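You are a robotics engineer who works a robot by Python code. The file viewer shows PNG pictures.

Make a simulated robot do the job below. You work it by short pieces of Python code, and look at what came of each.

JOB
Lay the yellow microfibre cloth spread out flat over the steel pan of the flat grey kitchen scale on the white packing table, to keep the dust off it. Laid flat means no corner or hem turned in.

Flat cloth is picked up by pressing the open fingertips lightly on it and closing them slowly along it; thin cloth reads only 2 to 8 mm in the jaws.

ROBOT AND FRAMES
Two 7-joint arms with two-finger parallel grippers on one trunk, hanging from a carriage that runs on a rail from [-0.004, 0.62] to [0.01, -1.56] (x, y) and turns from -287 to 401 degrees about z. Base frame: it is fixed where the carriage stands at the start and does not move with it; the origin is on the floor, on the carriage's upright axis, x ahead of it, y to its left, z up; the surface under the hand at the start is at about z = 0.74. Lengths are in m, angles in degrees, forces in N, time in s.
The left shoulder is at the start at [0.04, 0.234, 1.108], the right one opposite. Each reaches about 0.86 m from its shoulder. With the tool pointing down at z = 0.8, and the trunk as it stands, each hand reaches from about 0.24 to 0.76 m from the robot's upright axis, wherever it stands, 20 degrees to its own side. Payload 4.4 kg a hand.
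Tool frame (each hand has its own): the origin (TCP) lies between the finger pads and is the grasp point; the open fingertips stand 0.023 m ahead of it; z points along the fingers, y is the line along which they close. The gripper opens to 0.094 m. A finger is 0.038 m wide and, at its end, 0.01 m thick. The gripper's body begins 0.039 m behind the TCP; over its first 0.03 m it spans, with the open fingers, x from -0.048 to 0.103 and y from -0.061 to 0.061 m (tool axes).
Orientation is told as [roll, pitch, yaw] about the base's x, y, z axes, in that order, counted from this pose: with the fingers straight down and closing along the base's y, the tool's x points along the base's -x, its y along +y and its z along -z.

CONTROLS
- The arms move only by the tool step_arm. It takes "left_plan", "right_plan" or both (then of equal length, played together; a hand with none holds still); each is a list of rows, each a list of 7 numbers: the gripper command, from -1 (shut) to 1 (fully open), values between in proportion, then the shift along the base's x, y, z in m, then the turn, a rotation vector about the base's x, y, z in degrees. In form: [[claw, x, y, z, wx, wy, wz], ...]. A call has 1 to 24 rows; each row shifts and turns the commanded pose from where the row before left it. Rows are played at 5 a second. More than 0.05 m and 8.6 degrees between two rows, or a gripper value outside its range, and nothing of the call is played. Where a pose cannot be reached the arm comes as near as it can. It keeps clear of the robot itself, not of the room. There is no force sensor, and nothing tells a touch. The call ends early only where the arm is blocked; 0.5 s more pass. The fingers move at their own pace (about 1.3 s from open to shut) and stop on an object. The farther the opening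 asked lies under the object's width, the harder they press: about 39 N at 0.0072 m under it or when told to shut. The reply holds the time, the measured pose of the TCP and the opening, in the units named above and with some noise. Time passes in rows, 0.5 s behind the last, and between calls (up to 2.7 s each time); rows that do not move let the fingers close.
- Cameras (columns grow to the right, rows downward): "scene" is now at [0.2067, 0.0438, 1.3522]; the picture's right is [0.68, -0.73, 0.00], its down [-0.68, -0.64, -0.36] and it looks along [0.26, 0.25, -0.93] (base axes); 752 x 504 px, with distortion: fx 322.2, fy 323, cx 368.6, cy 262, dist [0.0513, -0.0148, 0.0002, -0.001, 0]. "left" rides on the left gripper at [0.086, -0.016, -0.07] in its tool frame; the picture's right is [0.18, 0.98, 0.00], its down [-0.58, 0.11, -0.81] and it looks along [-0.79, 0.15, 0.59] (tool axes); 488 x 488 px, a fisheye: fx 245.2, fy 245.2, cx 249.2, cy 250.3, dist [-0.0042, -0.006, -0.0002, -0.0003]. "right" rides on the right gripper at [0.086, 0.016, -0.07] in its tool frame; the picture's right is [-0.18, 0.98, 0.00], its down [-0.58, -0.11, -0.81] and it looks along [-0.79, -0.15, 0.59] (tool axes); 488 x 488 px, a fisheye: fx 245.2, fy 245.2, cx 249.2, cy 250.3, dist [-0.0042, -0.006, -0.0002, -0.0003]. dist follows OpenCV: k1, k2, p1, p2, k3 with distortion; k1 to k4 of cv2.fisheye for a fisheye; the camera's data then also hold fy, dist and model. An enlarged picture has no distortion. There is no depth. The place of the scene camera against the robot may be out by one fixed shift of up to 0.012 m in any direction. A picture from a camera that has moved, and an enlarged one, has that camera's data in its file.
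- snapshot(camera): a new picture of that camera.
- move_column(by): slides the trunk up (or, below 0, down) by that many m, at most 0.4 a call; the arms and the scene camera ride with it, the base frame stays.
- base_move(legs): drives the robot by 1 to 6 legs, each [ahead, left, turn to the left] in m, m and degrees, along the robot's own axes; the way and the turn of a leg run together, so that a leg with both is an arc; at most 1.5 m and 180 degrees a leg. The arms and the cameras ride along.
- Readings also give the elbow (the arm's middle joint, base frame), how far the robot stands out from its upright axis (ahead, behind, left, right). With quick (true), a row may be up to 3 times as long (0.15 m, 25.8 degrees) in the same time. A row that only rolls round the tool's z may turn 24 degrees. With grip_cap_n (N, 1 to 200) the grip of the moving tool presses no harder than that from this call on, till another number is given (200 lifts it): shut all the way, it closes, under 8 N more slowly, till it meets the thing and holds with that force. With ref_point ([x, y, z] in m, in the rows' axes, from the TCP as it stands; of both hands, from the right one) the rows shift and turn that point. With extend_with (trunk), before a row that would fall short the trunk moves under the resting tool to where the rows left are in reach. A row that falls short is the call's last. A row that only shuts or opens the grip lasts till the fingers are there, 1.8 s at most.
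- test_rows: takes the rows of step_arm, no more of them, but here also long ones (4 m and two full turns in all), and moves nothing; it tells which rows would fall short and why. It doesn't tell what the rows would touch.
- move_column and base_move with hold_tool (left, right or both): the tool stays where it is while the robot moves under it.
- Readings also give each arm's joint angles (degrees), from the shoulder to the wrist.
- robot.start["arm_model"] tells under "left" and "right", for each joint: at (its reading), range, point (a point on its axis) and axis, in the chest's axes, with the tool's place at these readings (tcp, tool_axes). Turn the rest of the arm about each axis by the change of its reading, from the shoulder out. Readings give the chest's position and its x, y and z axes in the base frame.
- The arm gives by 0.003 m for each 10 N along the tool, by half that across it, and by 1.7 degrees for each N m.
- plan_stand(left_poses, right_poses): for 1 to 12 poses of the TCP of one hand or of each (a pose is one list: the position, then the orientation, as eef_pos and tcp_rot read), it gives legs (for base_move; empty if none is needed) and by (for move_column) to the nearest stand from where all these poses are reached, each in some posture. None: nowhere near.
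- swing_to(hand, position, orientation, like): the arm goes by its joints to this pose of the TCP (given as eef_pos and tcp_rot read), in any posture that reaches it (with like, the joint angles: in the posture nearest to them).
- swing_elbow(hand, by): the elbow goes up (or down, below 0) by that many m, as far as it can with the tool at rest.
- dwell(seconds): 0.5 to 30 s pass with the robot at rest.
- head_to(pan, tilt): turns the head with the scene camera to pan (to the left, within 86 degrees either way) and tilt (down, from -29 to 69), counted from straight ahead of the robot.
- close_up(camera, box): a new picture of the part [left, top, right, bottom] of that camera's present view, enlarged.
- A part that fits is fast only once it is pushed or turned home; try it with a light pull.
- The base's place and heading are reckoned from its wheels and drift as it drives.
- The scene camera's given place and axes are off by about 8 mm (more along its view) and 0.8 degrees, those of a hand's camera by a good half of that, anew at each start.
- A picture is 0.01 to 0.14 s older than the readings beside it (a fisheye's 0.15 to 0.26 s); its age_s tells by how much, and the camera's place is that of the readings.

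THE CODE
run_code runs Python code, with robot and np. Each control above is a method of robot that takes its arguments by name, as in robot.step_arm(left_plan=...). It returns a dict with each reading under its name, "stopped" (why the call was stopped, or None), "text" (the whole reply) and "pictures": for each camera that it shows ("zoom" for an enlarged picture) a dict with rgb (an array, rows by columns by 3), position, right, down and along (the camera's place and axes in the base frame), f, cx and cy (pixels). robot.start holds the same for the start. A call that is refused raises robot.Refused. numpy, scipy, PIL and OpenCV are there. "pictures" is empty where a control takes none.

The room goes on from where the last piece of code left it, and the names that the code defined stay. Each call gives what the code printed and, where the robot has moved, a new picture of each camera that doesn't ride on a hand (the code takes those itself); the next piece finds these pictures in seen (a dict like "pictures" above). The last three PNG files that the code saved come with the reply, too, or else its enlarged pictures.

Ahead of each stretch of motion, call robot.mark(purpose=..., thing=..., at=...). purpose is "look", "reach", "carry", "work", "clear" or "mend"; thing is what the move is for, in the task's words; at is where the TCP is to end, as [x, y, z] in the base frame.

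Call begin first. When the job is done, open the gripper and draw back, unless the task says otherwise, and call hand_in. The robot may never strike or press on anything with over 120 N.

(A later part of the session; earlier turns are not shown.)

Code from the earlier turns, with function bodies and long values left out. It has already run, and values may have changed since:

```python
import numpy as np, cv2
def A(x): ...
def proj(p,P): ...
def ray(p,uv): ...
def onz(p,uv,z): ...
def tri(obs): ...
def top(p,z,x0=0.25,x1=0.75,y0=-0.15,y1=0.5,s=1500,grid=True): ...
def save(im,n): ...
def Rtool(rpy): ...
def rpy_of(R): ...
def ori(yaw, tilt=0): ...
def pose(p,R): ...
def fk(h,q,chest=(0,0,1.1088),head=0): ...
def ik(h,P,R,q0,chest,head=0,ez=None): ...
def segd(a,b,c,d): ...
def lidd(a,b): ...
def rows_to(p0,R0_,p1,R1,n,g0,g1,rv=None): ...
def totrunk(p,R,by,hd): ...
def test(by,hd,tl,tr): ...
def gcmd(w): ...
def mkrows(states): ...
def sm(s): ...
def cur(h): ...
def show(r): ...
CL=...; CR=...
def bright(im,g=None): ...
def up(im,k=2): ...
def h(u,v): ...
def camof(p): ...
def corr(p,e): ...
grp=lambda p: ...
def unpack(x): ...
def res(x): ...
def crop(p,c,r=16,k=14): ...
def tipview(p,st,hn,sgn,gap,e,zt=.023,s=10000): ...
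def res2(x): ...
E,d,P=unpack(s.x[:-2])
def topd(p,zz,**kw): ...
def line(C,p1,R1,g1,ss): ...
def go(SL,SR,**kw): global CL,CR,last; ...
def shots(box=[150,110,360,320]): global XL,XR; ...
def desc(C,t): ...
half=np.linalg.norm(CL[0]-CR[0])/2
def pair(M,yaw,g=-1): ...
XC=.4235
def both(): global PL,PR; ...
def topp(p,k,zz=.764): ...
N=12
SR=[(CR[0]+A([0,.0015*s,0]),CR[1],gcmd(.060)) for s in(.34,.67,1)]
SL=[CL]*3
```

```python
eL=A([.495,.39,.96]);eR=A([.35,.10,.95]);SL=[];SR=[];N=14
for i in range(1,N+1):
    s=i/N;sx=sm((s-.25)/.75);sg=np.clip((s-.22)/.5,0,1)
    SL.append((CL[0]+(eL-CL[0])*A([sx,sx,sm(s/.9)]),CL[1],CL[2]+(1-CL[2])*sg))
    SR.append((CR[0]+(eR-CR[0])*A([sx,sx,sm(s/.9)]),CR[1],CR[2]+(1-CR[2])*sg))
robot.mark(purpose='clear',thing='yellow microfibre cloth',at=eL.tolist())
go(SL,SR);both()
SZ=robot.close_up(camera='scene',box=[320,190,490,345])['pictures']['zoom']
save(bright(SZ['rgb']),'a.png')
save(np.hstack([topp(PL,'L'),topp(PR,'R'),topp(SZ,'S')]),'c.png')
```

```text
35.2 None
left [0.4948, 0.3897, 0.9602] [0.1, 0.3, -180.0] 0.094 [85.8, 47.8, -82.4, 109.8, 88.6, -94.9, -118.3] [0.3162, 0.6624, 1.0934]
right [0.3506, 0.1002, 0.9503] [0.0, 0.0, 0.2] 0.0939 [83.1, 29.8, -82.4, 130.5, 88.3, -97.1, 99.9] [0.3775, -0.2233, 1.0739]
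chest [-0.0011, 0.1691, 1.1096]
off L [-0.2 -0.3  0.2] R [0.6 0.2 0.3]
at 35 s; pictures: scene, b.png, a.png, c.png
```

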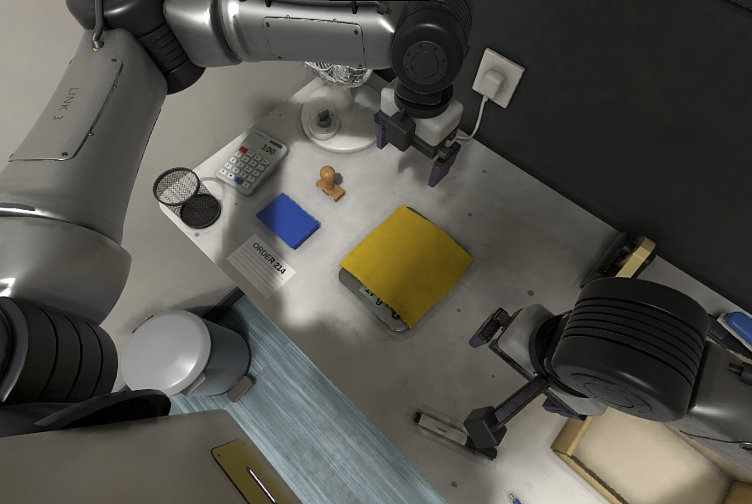

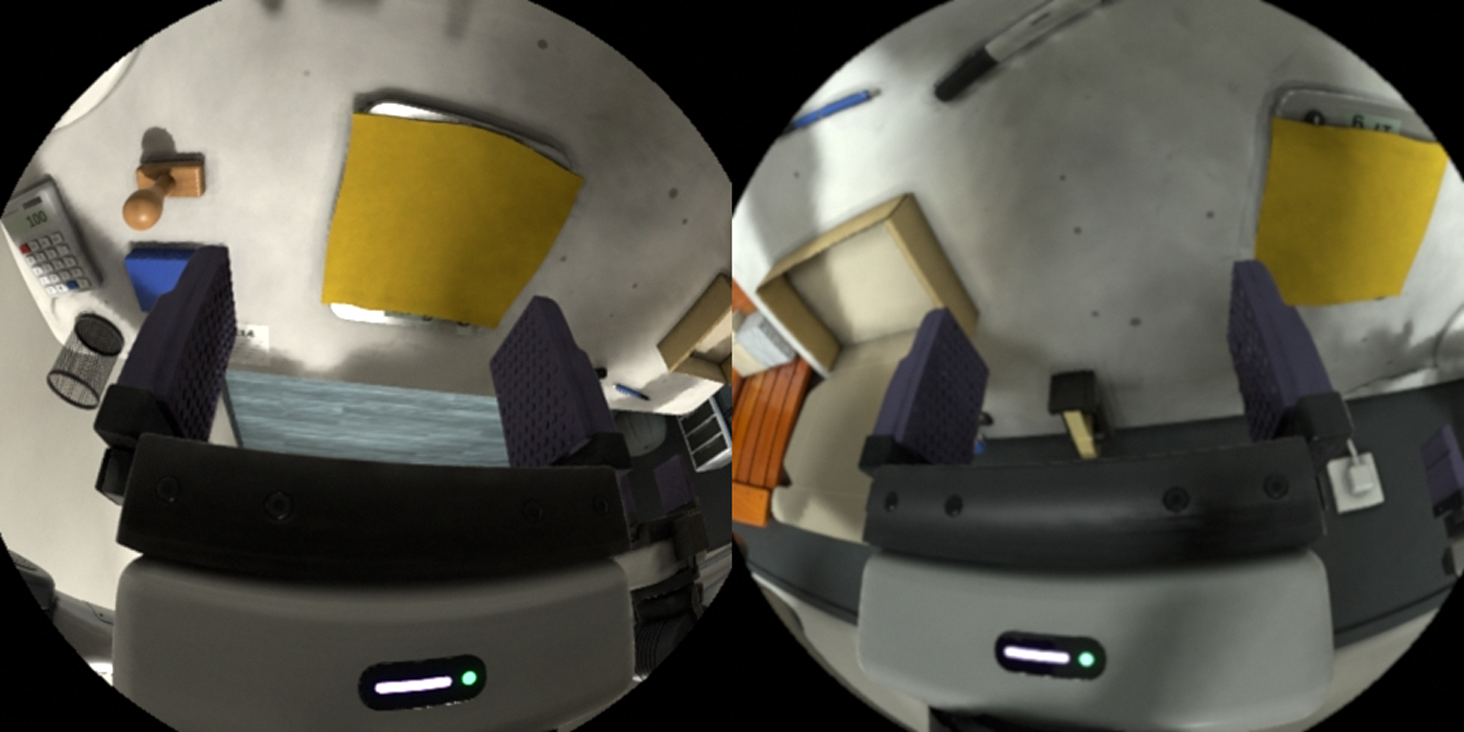

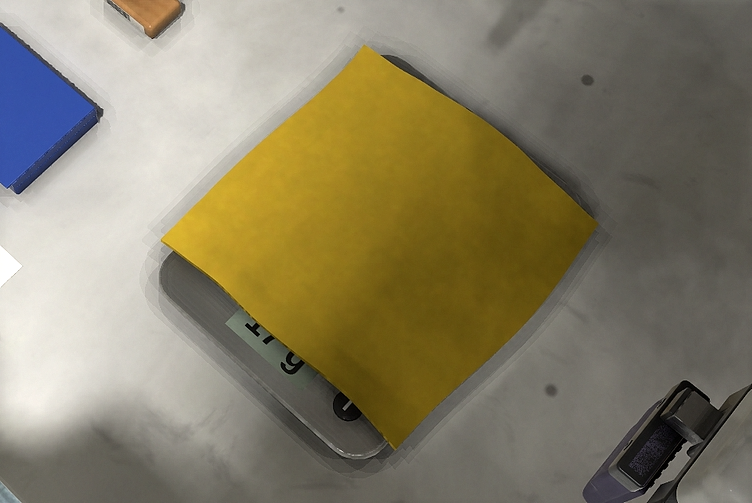

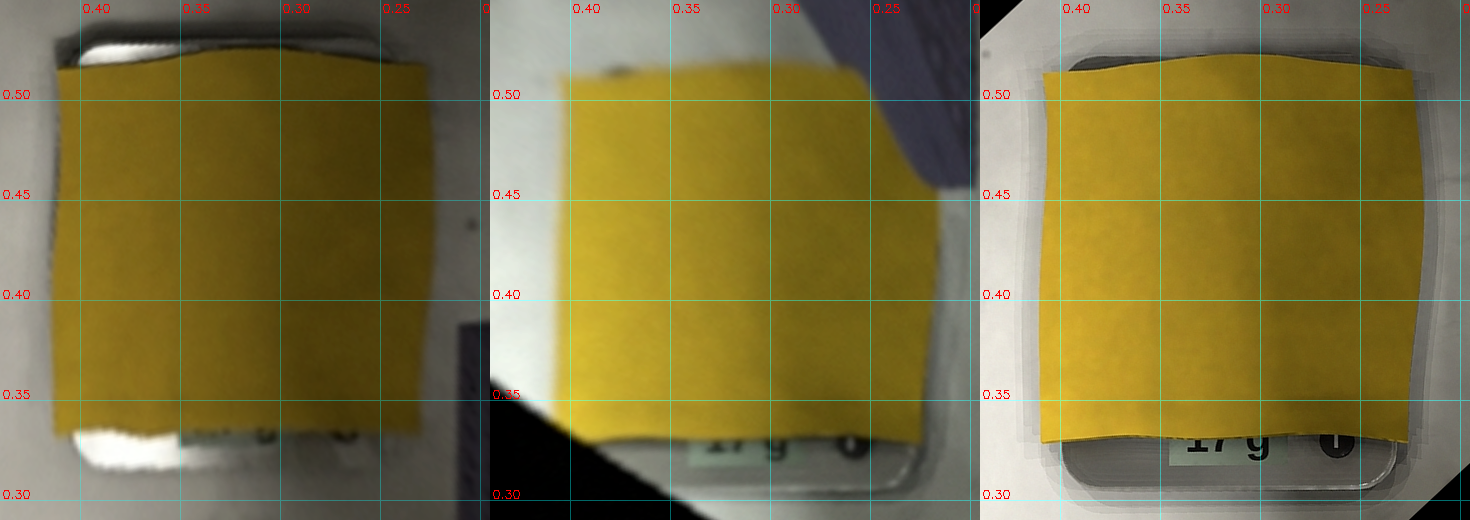

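Request:
hand_in()

```text
Handed in.
```

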